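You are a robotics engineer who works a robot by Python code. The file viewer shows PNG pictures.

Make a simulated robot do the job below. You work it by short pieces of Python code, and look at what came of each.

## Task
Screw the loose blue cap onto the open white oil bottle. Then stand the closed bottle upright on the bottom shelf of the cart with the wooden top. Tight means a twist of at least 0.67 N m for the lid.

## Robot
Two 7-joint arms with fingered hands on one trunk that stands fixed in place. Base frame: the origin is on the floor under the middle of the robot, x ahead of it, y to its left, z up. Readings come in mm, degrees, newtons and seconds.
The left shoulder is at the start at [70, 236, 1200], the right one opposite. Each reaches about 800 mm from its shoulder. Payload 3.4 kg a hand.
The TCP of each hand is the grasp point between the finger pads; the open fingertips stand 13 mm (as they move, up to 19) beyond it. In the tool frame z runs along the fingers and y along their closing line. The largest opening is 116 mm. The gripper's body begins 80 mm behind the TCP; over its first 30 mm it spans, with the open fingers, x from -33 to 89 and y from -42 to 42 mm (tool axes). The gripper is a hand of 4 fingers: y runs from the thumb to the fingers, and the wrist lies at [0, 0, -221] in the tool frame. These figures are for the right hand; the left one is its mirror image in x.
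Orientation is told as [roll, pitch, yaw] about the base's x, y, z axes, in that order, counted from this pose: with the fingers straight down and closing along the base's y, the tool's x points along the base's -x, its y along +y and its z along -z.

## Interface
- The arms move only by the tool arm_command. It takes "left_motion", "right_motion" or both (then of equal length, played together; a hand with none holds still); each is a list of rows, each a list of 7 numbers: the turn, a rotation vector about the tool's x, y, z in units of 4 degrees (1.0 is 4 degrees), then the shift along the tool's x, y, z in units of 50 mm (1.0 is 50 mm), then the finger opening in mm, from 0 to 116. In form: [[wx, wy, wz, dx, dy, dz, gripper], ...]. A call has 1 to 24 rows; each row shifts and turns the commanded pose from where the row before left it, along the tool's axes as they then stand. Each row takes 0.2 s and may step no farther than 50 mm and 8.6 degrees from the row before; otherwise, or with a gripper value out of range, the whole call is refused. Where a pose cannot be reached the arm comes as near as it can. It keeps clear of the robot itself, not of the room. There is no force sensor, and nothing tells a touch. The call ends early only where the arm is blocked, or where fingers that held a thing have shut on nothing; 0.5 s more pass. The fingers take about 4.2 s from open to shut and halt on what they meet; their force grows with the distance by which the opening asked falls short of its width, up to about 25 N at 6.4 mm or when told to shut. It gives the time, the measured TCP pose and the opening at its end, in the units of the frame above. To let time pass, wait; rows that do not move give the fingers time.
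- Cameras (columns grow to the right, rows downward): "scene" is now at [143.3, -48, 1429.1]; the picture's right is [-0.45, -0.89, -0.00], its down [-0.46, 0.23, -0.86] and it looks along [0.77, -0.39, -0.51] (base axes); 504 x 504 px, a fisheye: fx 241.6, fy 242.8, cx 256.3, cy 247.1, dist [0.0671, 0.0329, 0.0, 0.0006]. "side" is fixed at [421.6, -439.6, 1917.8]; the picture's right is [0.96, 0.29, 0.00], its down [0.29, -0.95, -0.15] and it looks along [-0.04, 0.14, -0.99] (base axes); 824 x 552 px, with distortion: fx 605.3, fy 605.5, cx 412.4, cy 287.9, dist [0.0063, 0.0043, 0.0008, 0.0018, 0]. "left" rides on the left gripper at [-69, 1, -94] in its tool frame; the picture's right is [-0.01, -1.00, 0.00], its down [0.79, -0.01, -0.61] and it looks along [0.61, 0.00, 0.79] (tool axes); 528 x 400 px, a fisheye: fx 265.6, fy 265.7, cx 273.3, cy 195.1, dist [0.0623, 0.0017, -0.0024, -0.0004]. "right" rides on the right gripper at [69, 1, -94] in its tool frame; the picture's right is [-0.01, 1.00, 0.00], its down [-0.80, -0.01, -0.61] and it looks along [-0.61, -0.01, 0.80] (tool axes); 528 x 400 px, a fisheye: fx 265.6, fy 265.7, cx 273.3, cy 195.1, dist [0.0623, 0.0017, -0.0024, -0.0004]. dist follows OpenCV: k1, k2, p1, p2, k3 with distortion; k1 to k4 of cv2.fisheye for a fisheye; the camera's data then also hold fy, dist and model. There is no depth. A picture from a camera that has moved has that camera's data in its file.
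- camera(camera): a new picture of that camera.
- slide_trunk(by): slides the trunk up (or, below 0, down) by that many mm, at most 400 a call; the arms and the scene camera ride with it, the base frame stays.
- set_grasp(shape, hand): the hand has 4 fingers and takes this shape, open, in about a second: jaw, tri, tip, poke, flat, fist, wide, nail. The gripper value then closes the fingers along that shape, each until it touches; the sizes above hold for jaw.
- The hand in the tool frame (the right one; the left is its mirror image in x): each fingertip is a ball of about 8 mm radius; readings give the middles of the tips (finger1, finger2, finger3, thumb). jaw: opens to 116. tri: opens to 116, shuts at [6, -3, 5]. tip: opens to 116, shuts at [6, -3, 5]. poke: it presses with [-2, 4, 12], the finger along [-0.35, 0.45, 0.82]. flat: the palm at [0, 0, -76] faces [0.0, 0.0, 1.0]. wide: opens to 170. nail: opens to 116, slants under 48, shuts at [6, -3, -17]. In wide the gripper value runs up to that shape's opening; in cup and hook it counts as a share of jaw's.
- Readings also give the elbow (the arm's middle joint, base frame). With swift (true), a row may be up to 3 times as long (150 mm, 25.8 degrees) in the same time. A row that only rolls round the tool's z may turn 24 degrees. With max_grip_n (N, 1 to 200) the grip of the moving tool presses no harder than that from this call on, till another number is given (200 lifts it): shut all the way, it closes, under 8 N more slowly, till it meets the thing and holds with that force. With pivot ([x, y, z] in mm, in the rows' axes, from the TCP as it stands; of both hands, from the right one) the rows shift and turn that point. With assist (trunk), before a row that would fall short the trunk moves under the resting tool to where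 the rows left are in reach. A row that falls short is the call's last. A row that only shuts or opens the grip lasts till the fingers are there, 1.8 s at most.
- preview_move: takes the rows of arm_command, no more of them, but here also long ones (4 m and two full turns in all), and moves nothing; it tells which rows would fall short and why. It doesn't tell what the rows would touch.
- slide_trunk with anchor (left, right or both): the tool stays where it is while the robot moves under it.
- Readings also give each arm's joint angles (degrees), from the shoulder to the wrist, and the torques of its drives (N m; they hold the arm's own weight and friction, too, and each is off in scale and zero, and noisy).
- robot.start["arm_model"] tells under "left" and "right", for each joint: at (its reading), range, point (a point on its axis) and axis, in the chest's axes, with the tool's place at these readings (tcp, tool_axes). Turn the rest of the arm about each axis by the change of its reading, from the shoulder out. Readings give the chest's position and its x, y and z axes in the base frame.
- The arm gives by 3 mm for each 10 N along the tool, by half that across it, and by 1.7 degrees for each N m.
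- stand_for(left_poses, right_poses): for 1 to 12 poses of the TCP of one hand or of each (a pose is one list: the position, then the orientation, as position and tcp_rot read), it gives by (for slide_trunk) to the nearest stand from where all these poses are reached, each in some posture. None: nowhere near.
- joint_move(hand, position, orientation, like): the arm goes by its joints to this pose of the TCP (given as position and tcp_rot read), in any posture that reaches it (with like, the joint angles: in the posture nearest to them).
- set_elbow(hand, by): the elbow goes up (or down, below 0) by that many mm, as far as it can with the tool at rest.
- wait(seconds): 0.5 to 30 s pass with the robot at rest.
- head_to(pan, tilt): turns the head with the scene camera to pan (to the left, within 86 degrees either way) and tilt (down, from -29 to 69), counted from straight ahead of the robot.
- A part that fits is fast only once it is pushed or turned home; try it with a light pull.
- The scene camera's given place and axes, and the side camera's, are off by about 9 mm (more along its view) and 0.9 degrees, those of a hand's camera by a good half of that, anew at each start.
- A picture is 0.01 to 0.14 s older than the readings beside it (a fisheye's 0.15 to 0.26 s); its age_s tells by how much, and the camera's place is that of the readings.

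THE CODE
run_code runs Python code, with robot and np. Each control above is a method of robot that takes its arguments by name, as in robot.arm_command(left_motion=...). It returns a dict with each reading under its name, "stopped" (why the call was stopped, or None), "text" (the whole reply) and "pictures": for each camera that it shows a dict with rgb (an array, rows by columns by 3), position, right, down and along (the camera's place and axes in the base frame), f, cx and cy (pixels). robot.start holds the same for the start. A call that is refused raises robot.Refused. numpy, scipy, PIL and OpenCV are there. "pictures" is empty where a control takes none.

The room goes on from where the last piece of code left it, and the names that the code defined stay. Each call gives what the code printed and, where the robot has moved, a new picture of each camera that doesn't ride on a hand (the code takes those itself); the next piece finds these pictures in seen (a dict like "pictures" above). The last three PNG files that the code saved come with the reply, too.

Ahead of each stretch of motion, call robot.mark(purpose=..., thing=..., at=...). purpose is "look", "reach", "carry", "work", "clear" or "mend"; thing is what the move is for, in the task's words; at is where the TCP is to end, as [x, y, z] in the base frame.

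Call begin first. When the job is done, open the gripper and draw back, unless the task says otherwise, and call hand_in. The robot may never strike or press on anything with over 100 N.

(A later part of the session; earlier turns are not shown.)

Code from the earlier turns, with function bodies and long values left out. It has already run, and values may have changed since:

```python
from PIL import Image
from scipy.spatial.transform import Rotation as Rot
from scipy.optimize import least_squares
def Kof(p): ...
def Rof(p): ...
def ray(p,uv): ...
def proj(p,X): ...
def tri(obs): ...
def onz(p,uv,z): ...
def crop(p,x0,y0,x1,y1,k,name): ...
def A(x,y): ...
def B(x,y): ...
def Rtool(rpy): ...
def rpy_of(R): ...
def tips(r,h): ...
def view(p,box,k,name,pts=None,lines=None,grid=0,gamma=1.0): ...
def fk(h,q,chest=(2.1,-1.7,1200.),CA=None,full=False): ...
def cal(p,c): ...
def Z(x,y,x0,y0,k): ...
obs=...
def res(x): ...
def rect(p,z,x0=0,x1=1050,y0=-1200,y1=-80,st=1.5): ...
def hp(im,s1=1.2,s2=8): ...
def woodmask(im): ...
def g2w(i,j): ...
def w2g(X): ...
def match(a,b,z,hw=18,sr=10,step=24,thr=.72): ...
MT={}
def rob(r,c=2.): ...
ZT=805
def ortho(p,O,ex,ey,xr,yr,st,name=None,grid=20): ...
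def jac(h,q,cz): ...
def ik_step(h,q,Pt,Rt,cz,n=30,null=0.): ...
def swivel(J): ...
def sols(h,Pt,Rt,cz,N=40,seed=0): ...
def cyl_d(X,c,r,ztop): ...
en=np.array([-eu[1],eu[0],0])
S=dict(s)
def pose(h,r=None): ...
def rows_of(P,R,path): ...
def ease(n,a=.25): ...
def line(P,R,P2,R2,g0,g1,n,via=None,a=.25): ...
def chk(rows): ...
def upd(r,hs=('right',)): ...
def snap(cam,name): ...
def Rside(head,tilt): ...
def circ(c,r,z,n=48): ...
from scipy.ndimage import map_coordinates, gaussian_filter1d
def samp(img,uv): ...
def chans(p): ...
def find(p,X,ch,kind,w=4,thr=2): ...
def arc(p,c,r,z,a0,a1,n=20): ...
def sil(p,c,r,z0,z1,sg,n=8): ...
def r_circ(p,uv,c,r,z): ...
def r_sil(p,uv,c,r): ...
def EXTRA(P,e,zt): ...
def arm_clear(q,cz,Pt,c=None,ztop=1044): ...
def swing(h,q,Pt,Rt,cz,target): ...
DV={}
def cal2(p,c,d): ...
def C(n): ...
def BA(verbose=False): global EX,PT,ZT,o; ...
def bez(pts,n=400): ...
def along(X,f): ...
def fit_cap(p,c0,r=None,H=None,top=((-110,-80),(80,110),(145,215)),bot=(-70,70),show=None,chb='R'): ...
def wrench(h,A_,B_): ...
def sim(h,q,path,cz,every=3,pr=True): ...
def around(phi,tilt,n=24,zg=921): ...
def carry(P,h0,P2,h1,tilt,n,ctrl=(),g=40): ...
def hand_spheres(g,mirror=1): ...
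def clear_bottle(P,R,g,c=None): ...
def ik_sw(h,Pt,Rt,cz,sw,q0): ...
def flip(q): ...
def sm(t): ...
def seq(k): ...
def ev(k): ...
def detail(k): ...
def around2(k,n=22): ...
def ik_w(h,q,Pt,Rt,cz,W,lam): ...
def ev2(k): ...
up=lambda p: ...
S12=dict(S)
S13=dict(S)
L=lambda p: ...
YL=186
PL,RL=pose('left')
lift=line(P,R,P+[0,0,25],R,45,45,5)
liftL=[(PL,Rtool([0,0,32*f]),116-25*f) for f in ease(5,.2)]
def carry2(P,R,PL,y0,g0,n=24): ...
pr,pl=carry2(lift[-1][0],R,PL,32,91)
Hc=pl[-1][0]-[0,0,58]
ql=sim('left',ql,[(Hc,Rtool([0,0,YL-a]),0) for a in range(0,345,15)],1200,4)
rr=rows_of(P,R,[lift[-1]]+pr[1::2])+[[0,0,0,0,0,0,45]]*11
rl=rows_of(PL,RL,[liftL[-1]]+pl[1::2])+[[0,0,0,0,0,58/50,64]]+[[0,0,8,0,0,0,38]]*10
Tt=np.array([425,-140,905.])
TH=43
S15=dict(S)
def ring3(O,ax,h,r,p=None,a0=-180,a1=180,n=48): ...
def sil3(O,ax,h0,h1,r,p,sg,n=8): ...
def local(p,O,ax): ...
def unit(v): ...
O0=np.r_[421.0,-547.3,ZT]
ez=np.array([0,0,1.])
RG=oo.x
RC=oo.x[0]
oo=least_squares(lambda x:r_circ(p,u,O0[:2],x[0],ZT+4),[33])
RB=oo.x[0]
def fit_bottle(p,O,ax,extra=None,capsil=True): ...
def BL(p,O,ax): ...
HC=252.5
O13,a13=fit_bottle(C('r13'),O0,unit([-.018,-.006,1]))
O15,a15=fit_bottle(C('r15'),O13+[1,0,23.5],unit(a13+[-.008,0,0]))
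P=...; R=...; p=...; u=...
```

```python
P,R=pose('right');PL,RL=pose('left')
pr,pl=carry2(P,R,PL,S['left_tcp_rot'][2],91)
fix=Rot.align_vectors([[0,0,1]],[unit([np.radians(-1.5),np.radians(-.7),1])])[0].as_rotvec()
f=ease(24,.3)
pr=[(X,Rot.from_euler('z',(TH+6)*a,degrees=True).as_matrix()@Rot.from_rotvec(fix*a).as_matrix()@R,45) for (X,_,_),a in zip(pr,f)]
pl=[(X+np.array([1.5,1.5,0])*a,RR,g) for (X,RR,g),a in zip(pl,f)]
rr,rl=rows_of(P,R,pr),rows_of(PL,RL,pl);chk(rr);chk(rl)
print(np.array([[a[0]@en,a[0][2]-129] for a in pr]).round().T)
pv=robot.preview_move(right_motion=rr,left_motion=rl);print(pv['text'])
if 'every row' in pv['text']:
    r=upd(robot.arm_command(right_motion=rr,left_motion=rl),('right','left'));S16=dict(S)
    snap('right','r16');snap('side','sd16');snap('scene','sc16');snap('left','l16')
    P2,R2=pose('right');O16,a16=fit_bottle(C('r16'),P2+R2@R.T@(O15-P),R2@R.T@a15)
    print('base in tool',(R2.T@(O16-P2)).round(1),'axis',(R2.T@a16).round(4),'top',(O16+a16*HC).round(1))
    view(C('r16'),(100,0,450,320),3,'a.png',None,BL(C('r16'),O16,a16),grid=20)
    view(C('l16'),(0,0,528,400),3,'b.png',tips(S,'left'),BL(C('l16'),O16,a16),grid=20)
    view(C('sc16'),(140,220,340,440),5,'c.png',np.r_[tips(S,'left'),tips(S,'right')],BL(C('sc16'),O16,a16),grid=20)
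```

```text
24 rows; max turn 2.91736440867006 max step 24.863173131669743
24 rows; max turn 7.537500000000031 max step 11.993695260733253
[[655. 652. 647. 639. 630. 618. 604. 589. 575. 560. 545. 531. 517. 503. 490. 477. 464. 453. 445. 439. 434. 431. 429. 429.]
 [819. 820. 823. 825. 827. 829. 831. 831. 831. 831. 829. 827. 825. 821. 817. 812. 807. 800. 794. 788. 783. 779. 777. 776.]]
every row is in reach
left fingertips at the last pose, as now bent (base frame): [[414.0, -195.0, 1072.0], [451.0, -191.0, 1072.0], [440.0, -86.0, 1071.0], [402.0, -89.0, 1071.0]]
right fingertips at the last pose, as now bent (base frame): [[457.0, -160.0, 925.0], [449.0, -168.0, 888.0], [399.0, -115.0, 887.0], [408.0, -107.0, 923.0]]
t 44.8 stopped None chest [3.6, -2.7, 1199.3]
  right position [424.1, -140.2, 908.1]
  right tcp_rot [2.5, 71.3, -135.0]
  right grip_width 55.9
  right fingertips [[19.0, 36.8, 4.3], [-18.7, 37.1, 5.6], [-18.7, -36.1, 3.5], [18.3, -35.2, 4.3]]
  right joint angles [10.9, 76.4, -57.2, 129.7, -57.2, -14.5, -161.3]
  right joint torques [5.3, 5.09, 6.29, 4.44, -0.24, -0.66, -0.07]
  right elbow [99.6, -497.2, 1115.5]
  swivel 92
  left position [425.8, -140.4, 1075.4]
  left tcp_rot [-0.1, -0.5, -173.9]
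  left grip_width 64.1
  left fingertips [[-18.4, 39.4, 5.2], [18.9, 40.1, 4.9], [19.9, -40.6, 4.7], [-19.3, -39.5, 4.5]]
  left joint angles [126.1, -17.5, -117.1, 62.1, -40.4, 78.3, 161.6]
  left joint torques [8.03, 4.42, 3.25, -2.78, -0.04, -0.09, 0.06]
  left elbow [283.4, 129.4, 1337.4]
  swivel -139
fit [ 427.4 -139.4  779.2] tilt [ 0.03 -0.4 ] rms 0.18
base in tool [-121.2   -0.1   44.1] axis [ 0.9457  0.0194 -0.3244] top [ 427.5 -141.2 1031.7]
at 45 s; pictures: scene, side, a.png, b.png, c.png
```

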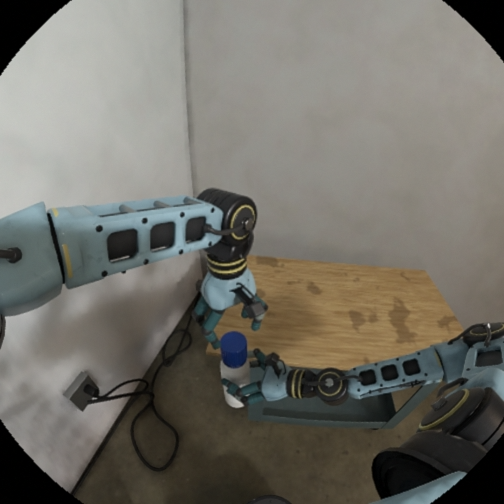

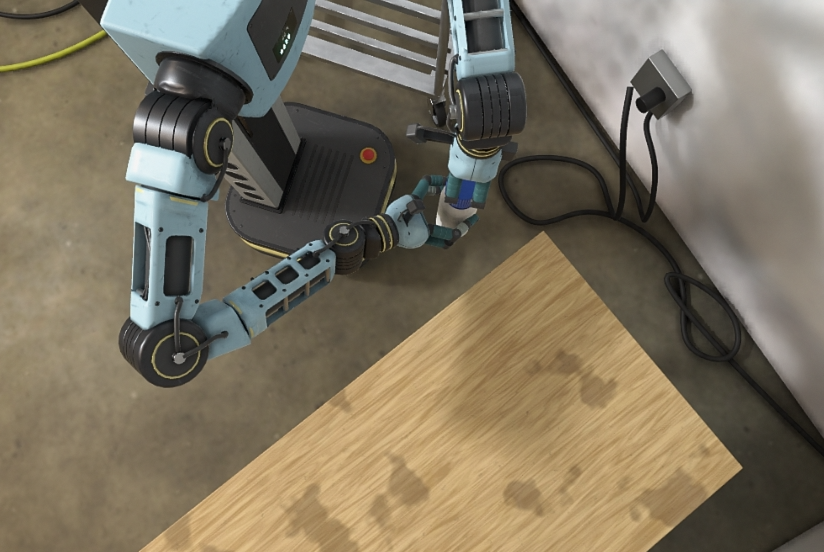

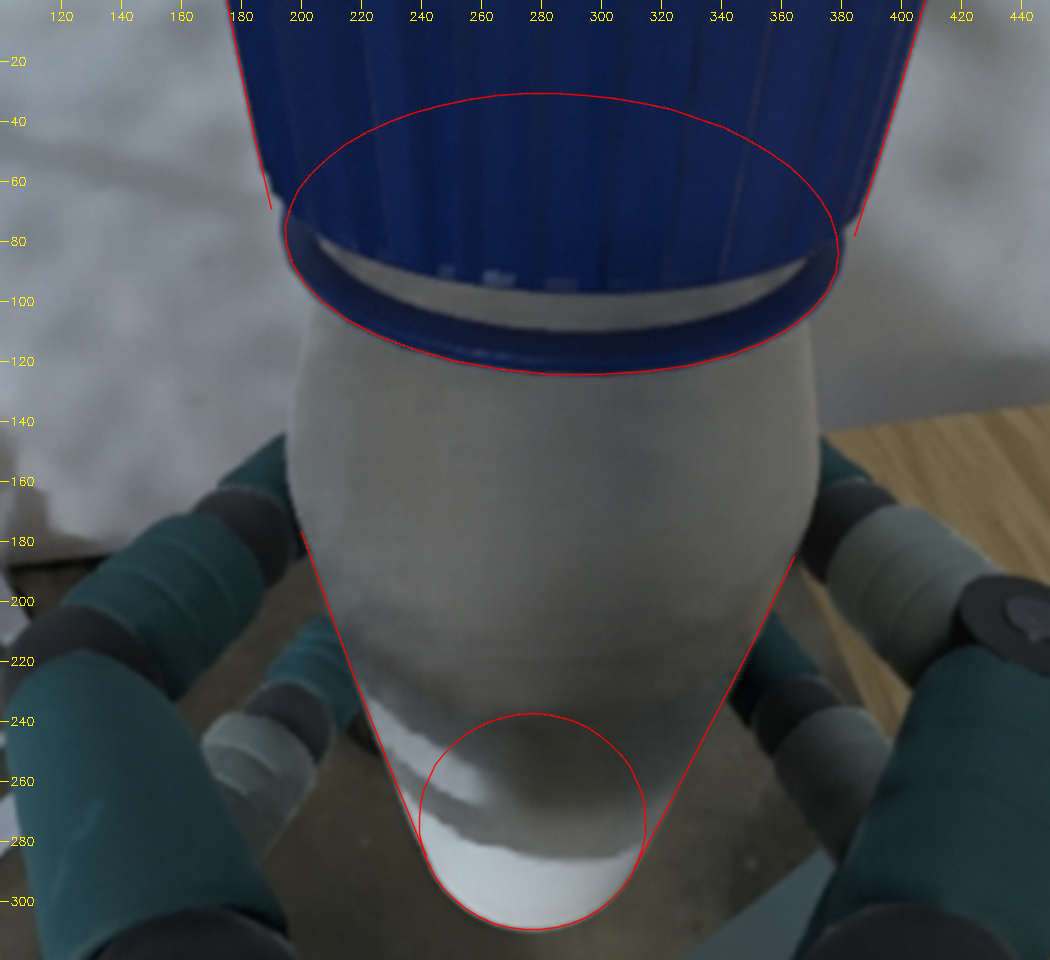

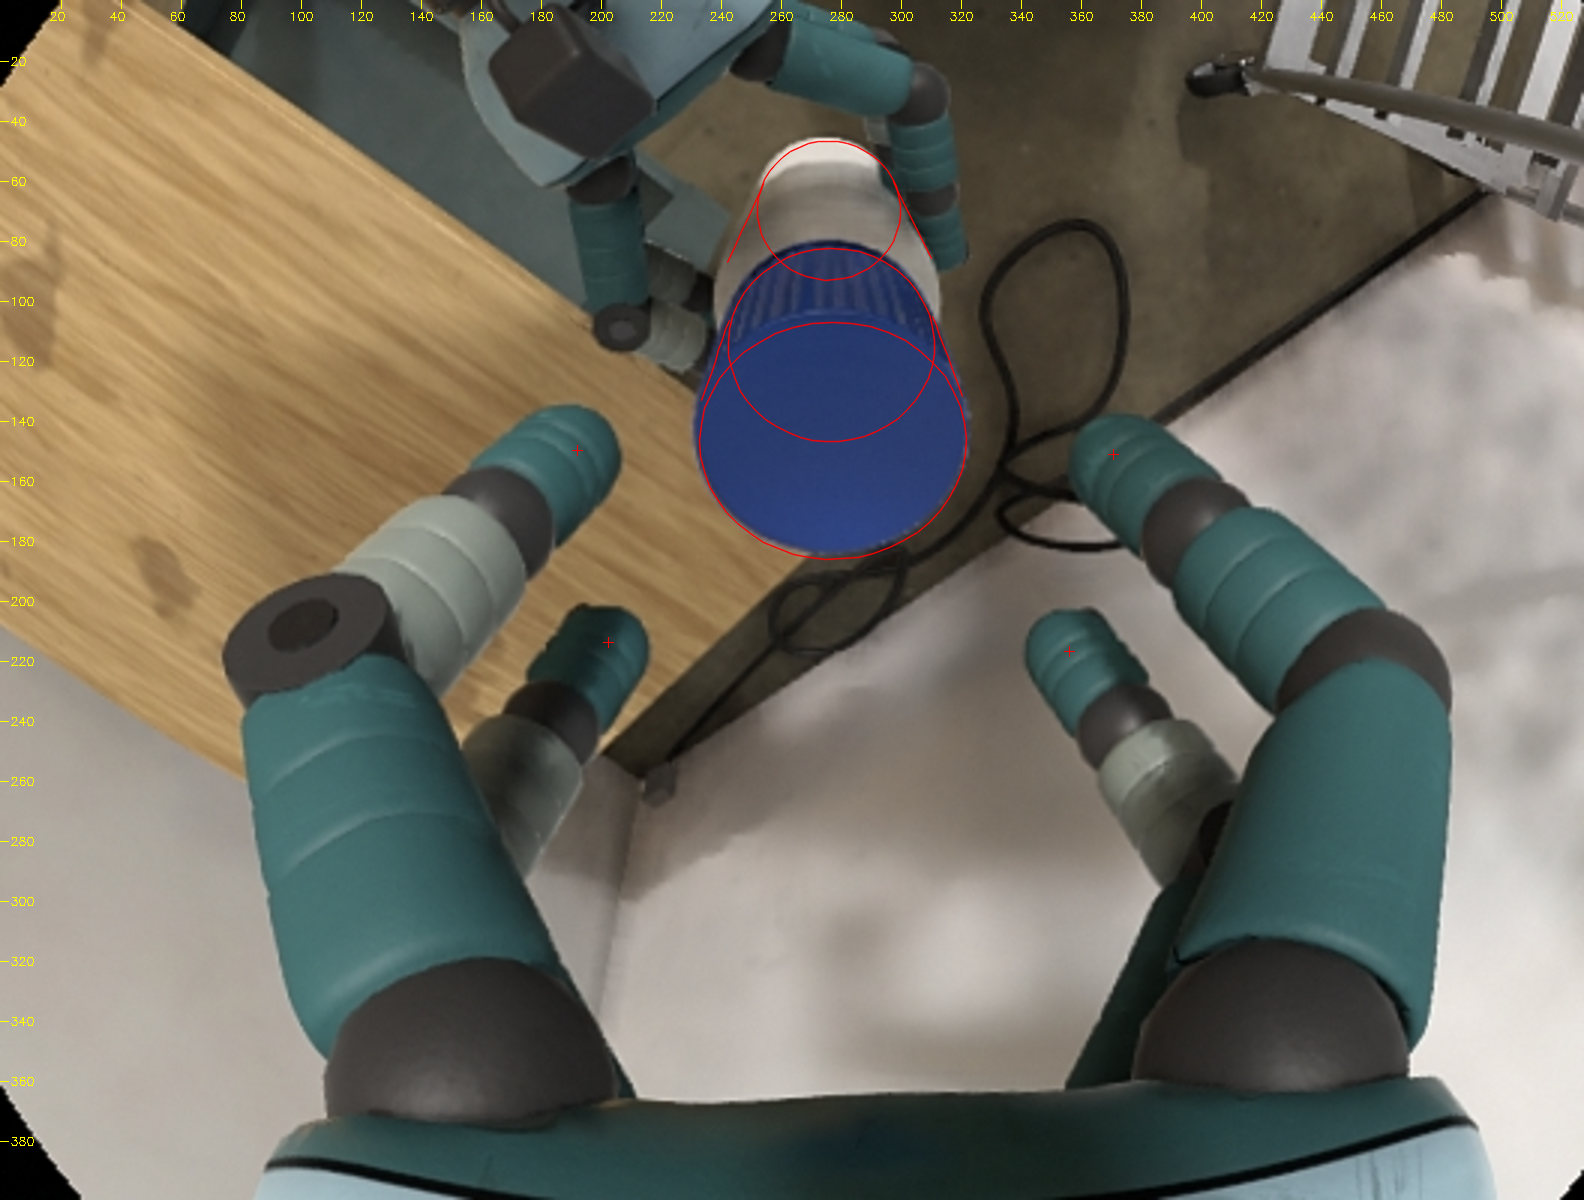

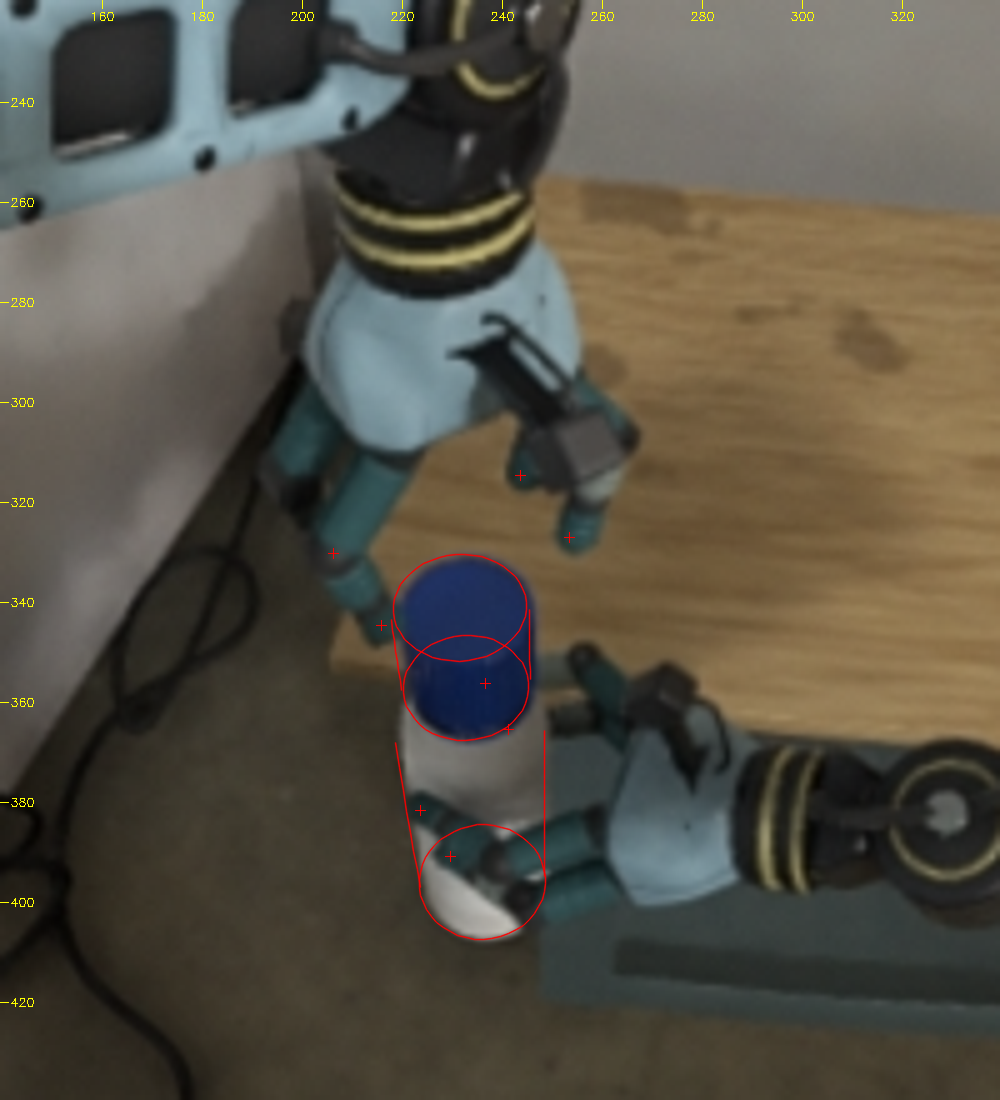

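```python
for v in('l15','l16'): DV[v]=np.zeros(6)
for a,b in[('sd0','l15'),('sd0','l16'),('r1','l16'),('r1','l15')]:
    MT[a,b]=match(a,b,ZT,step=22);print(a,b,len(MT[a,b]))
obs['c1'].append(('l15',Z(695,57,0,0,2)));obs['estop'].append(('l15',Z(398,180,0,0,2)));obs['led'].append(('l15',Z(499,237,0,0,2)))
BA()
PL,RL=pose('left');p=C('l16');c=O16+a16*HC
u=find(p,arc(p,c+[-1.5,0,0],26.6,c[2],85,275,30),'bn','edge',4)
for rr_ in(26.3,26.6):
    x=least_squares(lambda x:r_circ(p,u,x[:2],rr_,x[2]),c,loss='soft_l1').x;print(x.round(1),(RL.T@(x-PL-DV['l16'][:3])).round(1))
x=least_squares(lambda x:r_circ(p,u,x[:2],x[2],c[2]),np.r_[c[:2],26],loss='soft_l1').x;print(x.round(1))
print('left tips seen',[ (RL.T@(onz(p,Z(a,b,0,0,3),PL[2]-5)-PL)).round(1) for a,b in[(572,455),(1120,463),(603,650),(1070,653)]])
print('scene cap',onz(C('sc16'),Z(469,609,140,220,5),c[2]).round(1))
view(C('sd16'),(400,120,520,260),7,'a.png',np.r_[tips(S,'left'),tips(S,'right')],BL(C('sd16'),O16,a16),grid=20)
```

```text
sd0 l15 34
sd0 l16 12
r1 l16 0
r1 l15 19
scene [-2.88  2.44  0.19 -0.33  0.51 -0.84] +- [1.32 1.22 1.29 0.07 0.09 0.06]
side [ 2.71  3.26 -2.95 -0.45  0.54  0.35] +- [1.07 1.14 1.55 0.06 0.06 0.07]
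left [-1.78 -1.63 -2.47 -0.36  0.23 -0.09] +- [0.99 1.11 1.05 0.11 0.09 0.09]
right [-2.03 -3.39 -8.93 -0.02 -0.32  0.18] +- [0.35 0.39 0.68 0.06 0.06 0.07]
  r0 [ 0.51  0.24  0.43  0.06 -0.   -0.02]
  r1 [-0.25 -0.65 -0.46  0.01 -0.14 -0.14]
  r2 [ 0.02  0.32 -0.04 -0.06 -0.03 -0.06]
  r3 [ 1.17  1.17  4.47 -0.02  0.03  0.04]
  l0 [ 0.13  0.35  0.1  -0.    0.05  0.06]
  r6 [-0.72  0.72 -0.27  0.17 -0.13  0.02]
  r12 [-0.27 -1.18  0.54 -0.06  0.38  0.06]
  l15 [-0.04 -0.21 -0.13 -0.01  0.06  0.05]
  l16 [-0.1   0.1   0.01  0.05  0.05 -0.07]
ZT 793.4 0.6 cost 285.06098392485666 1527 [ 420.91 -547.75  990.68   25.36 1040.84   22.08   33.58  525.78 -566.81  843.27   26.21] [0.32 0.33 0.61 0.13 0.68 0.17 0.11 0.37 0.4  0.7  0.14]
[ 423.7 -140.2 1033.2] [-1.6 -0.2 42.2]
[ 424.5 -140.1 1031.7] [-0.8 -0.3 43.8]
[ 424.4 -140.1   26.6]
left tips seen [array([-18.9,  38.3,   5.1]), array([-18.6, -42.5,   5.2]), array([19.1, 39.4,  4.8]), array([ 19.1, -42.2,   4.9])]
scene cap [ 424.3 -144.  1031.7]
at 45 s; pictures: a.png
```

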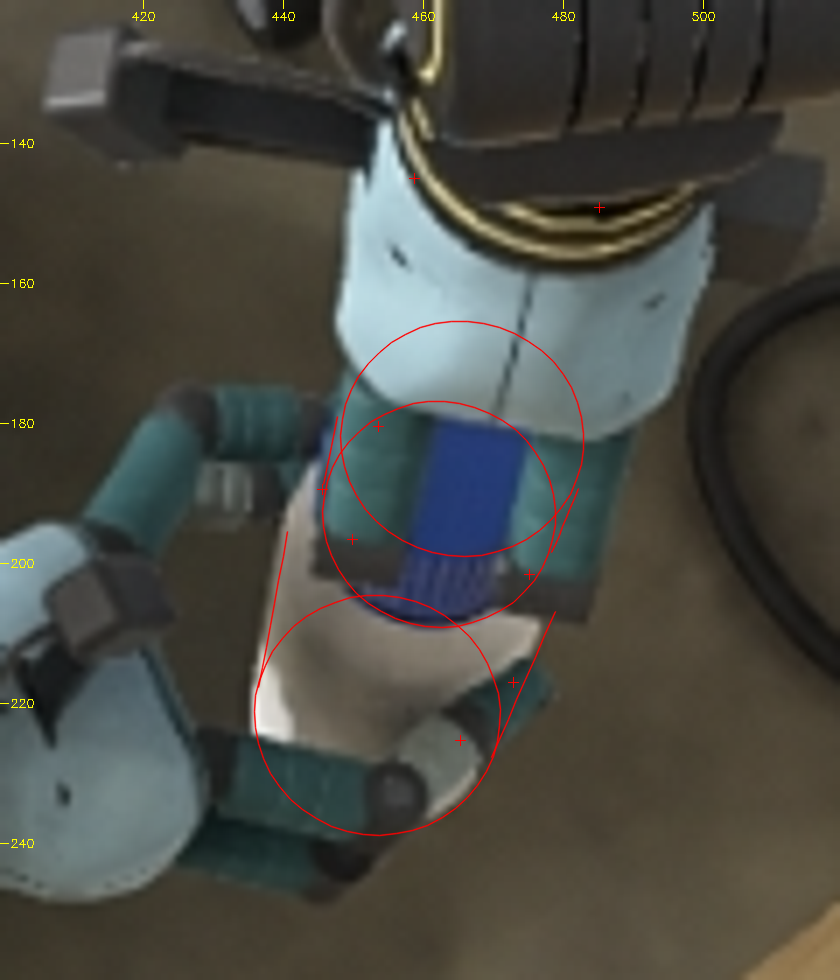

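```python
axb=unit([np.radians(-.2),np.radians(-.45),1]);Rt=Rot.align_vectors([axb],[[0,0,1]])[0].as_matrix()@Rtool([0,0,186])
robot.mark(purpose="reach",thing="blue cap",at=[425.2,-142,1021.5])
rl=rows_of(PL,RL,line(PL,RL,[425.2,-142,1021.5],Rt,64,56,6))
pv=robot.preview_move(left_motion=rl+[[0,0,0,0,0,0,38]]+[[0,0,5,0,0,.003,38]]*16);print(pv['text'])
r=upd(robot.arm_command(left_motion=rl),('right','left'));S17=dict(S)
snap('left','l17');snap('scene','sc17');snap('right','r17')
PL,RL=pose('left');p=C('l17');c=np.array([424.6,-140.3,1031.7])
for w in(6,3):
    u=find(p,arc(p,c,26.6,c[2],85,275,30),'bn','edge',w)
    c=least_squares(lambda x:r_circ(p,u,x[:2],26.6,x[2]),c,loss='soft_l1',f_scale=.3).x;print(c.round(1),(RL.T@(c-PL)).round(1))
view(p,(150,60,410,300),5,'a.png',tips(S,'left'),[circ(c,26.6,c[2])],grid=20)
view(C('sc17'),(170,280,320,420),6,'b.png',np.r_[tips(S,'left')],None,grid=20)
```

```text
every row is in reach
left fingertips at the last pose, as now bent (base frame): [[442.0, -184.0, 1016.0], [469.0, -156.0, 1016.0], [411.0, -101.0, 1016.0], [385.0, -128.0, 1017.0]]
t 46.4 stopped None chest [2.9, -2.5, 1199.3]
  right position [424.2, -140.0, 908.2]
  right tcp_rot [2.5, 71.3, -135.0]
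  right grip_width 55.9
  right fingertips [[19.0, 36.8, 4.3], [-18.7, 37.1, 5.6], [-18.7, -36.1, 3.5], [18.3, -35.2, 4.3]]
  right joint angles [11.0, 76.4, -57.2, 129.8, -57.0, -14.5, -161.4]
  right joint torques [4.74, 5.22, 6.88, 4.43, -0.2, -0.71, -0.05]
  right elbow [99.6, -497.2, 1115.5]
  swivel 92
  left position [427.1, -141.1, 1022.4]
  left tcp_rot [-0.3, 0.5, -173.9]
  left grip_width 56.4
  left fingertips [[-18.6, 36.2, 5.1], [18.2, 36.2, 4.7], [20.0, -35.1, 5.1], [-18.9, -35.7, 4.3]]
  left joint angles [122.2, -18.9, -120.7, 65.3, -43.1, 71.4, 163.6]
  left joint torques [7.65, 3.65, 3.37, -2.54, -0.04, -0.11, 0.09]
  left elbow [290.5, 124.8, 1318.9]
  swivel -140
[ 424.4 -138.7 1030.3] [-2.4 -2.7 -7.9]
[ 424.6 -138.6 1030.1] [-2.2 -2.8 -7.7]
at 46 s; pictures: scene, side, a.png, b.png
```

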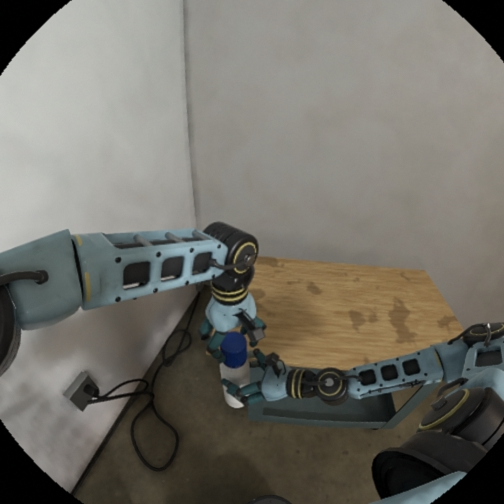

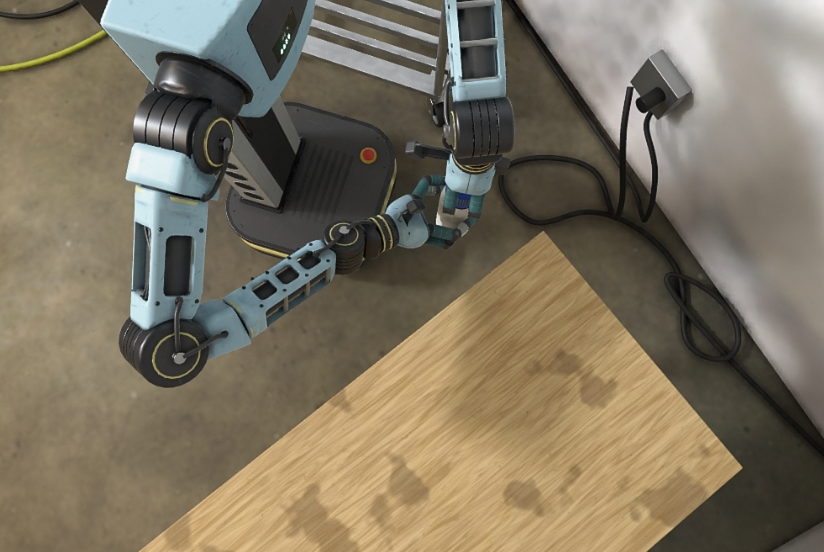

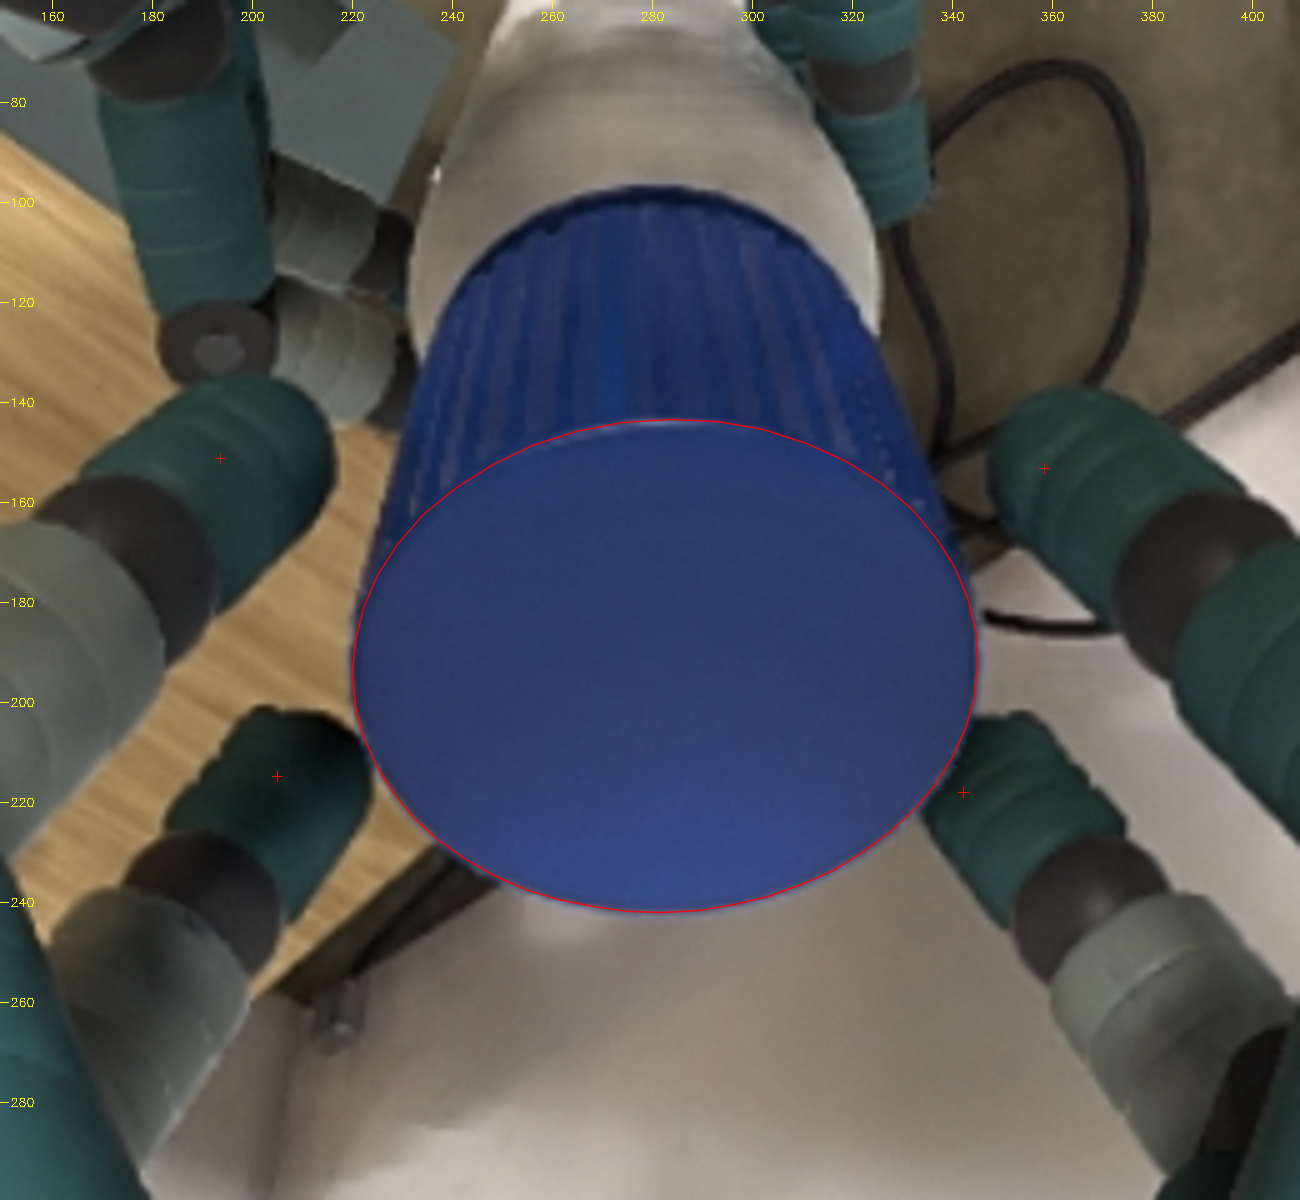

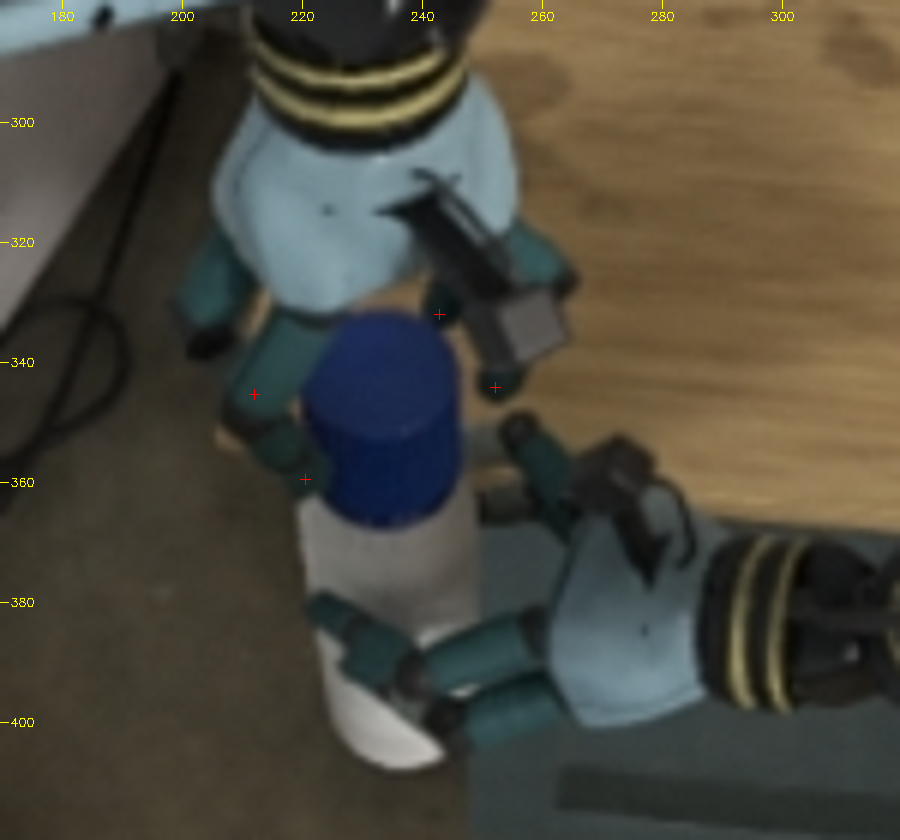

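```python
r=upd(robot.arm_command(left_motion=[[0,0,0,-2/50,-.8/50,1.5/50,50],[0,0,0,0,0,0,25]]),('right','left'));S18=dict(S)
snap('left','l18');snap('right','r18')
def cfit(t):
    t=np.array(t)[:,:2];x=np.linalg.lstsq(np.c_[2*t,np.ones(4)],(t**2).sum(1),rcond=None)[0];return x[:2].round(1)
print('cap centre from tips',cfit(S['left_fingertips']),wrench('left',S,S17),wrench('right',S,S17))
Image.fromarray(np.hstack([view(C(v),(170,0,410,320),3,None,grid=20) for v in('r17','r18')])).save('a.png')
view(C('l18'),(150,40,410,280),4,'b.png',None,None,grid=20)
```

```text
t 47.4 stopped None chest [2.8, -2.4, 1199.3]
  right position [424.0, -139.9, 908.2]
  right tcp_rot [2.6, 71.3, -134.7]
  right grip_width 55.9
  right fingertips [[19.0, 36.8, 4.3], [-18.7, 37.1, 5.6], [-18.7, -36.1, 3.5], [18.3, -35.2, 4.3]]
  right joint angles [10.9, 76.4, -57.2, 129.8, -57.1, -14.5, -161.5]
  right joint torques [5.35, 6.0, 6.64, 4.1, -0.13, -0.96, -0.06]
  right elbow [99.6, -497.2, 1115.5]
  swivel 92
  left position [425.3, -140.9, 1019.6]
  left tcp_rot [-0.3, 0.6, -173.8]
  left grip_width 38.3
  left fingertips [[-18.7, 25.5, 3.7], [19.1, 24.8, 4.2], [18.8, -25.5, 3.8], [-19.1, -25.4, 4.3]]
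  left joint angles [122.4, -18.7, -120.7, 66.3, -43.2, 70.8, 164.0]
  left joint torques [7.54, 3.1, 3.78, -2.53, 0.06, 0.12, 0.04]
  left elbow [290.6, 126.0, 1320.8]
  swivel -140
cap centre from tips [-0.2 -0.2] [ 1.  -0.6 -0.6] [ 0.7  2.2 -0.6]
at 47 s; pictures: scene, side, a.png, b.png
```

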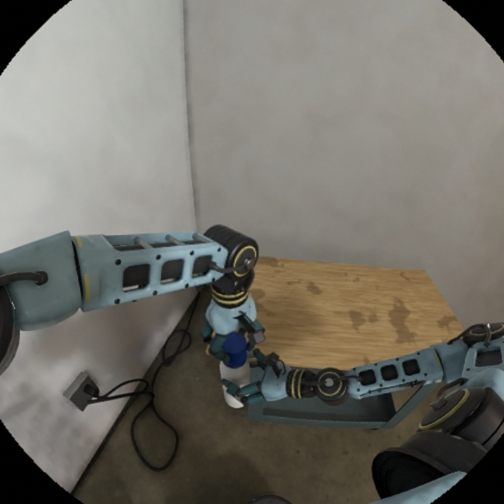

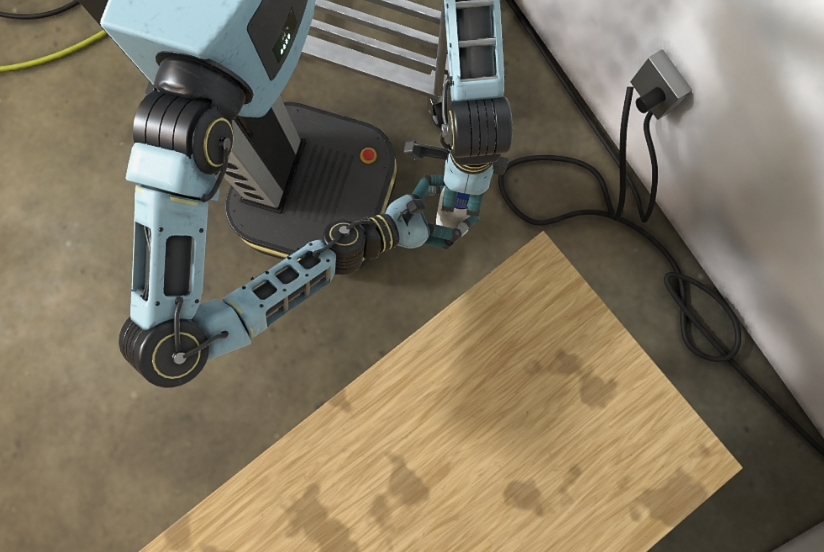

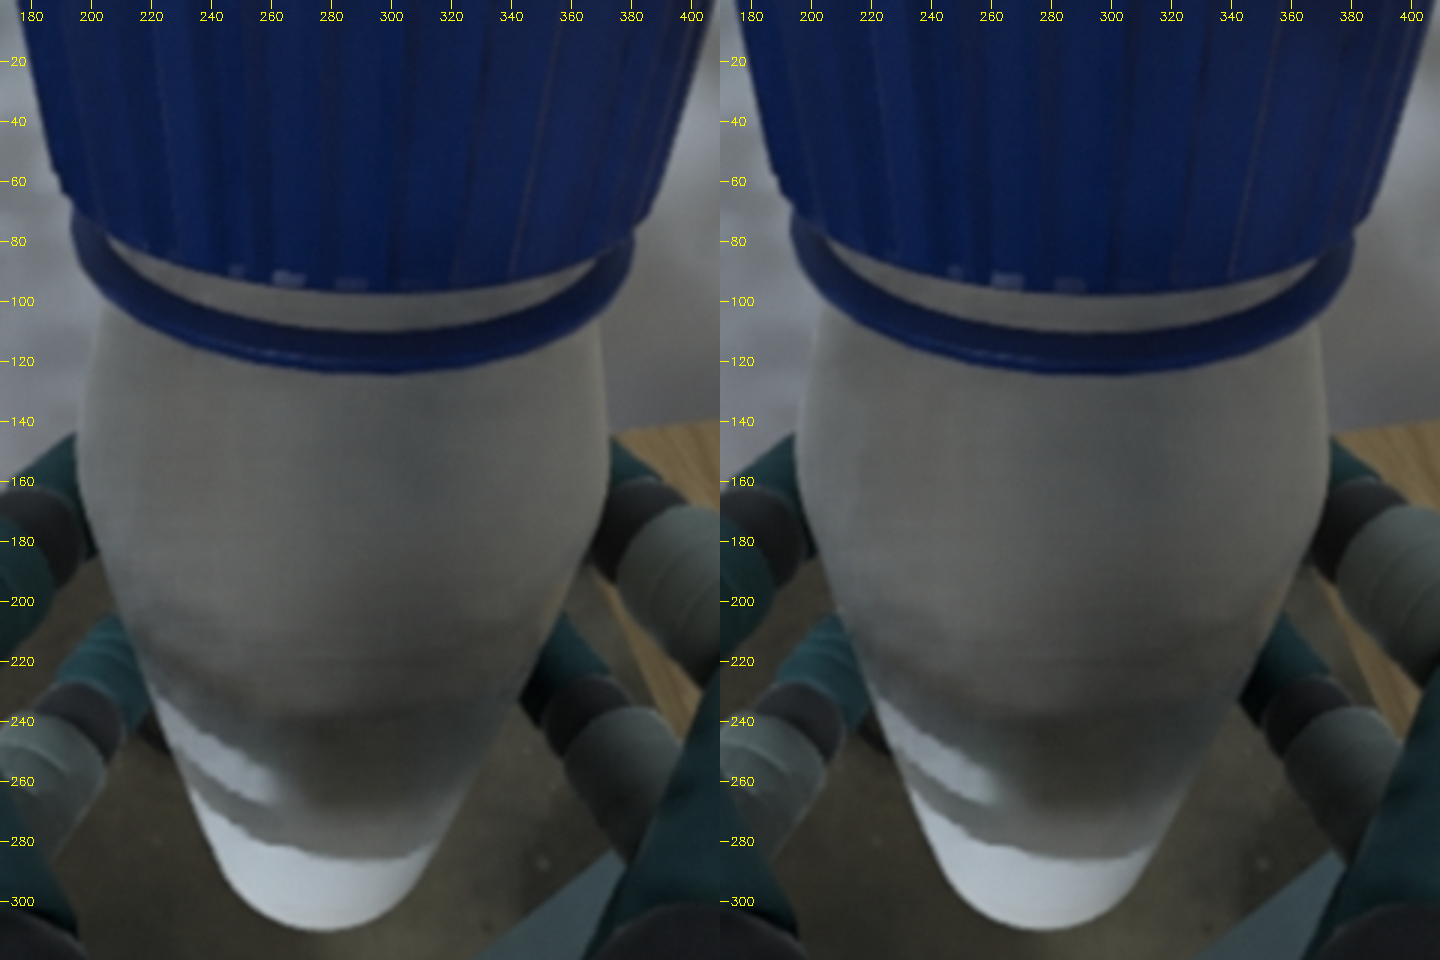

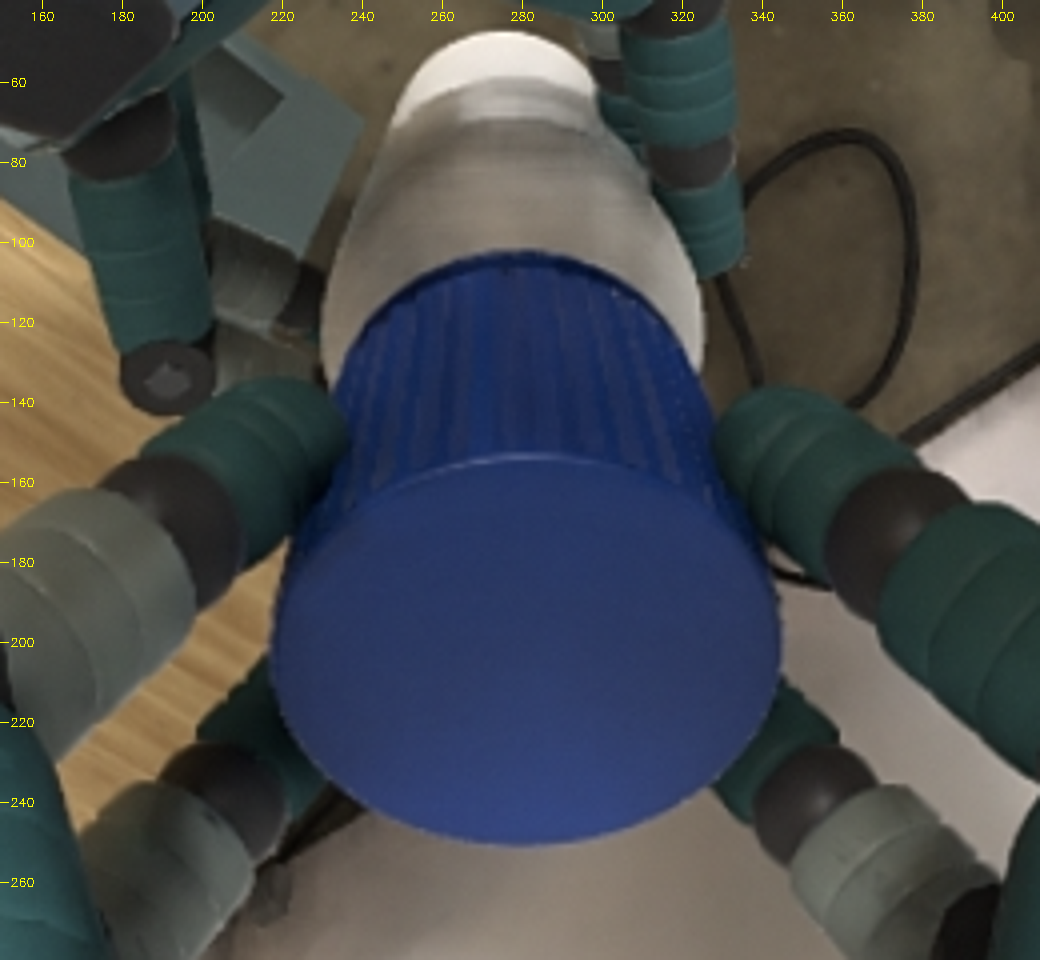

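```python
robot.mark(purpose="work",thing="blue cap",at=[425.3,-141,1017.5])
def gap(v):
    g=C(v)['rgb'][70:135,280:305,0].astype(float).mean(1);d=gaussian_filter1d(np.interp(np.arange(0,64,.1),np.arange(65),g),8,order=1)
    i=d[:380].argmax();j=i+d[i:470].argmin();return round(70+i/10,1),round(70+j/10,1),round((j-i)/10,1)
TURN=0;NV=18
def turn(deg,n,dz):
    global TURN,NV
    r=upd(robot.arm_command(left_motion=[[0,0,deg/n/4,0,0,dz/n/50,25]]*n),('right','left'));TURN+=deg;NV+=1
    snap('left',f'l{NV}');snap('right',f'r{NV}')
    print('turned',TURN,'gap',gap(f'r{NV}'),'F',wrench('left',S,S17),wrench('right',S,S17))
    Image.fromarray(np.hstack([view(C(v),(170,0,410,320),3,None,grid=20,gamma=.75) for v in(f'r{NV-1}',f'r{NV}')])).save('a.png')
    Image.fromarray(np.hstack([view(C(v),(190,30,370,270),4,None,grid=20,gamma=.75) for v in(f'l{NV-1}',f'l{NV}')])).save('b.png')
print(gap('r18'))
turn(160,19,1.2)
```

```text
(np.float64(98.1), np.float64(110.2), np.float64(12.1))
t 52.9 stopped None chest [2.9, -2.4, 1199.3]
  right position [424.0, -140.3, 907.9]
  right tcp_rot [2.5, 71.1, -135.3]
  right grip_width 55.8
  right fingertips [[19.0, 36.8, 4.3], [-18.7, 37.1, 5.6], [-18.7, -36.1, 3.5], [18.3, -35.2, 4.3]]
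  right joint angles [11.5, 76.5, -57.9, 130.0, -55.5, -15.1, -162.8]
  right joint torques [4.1, 4.44, 6.05, 4.74, -0.4, 0.08, -0.14]
  right elbow [99.6, -497.2, 1115.5]
  swivel 92
  left position [425.2, -140.6, 1017.9]
  left tcp_rot [0.3, -0.5, 26.7]
  left grip_width 38.3
  left fingertips [[-18.7, 25.5, 3.7], [19.1, 24.8, 4.2], [19.0, -24.7, 3.9], [-19.1, -25.4, 4.3]]
  left joint angles [107.9, -13.5, -103.5, 65.8, -67.2, 81.9, 12.3]
  left joint torques [8.46, 1.61, 6.18, -1.6, -0.19, -0.41, -0.36]
  left elbow [319.5, 145.7, 1272.3]
  swivel -114
turned 160 gap (np.float64(107.5), np.float64(112.5), np.float64(5.0)) F [-0.   1.8 -3.4] [ 1.1 -3.3  1.3]
at 53 s; pictures: scene, side, a.png, b.png
```

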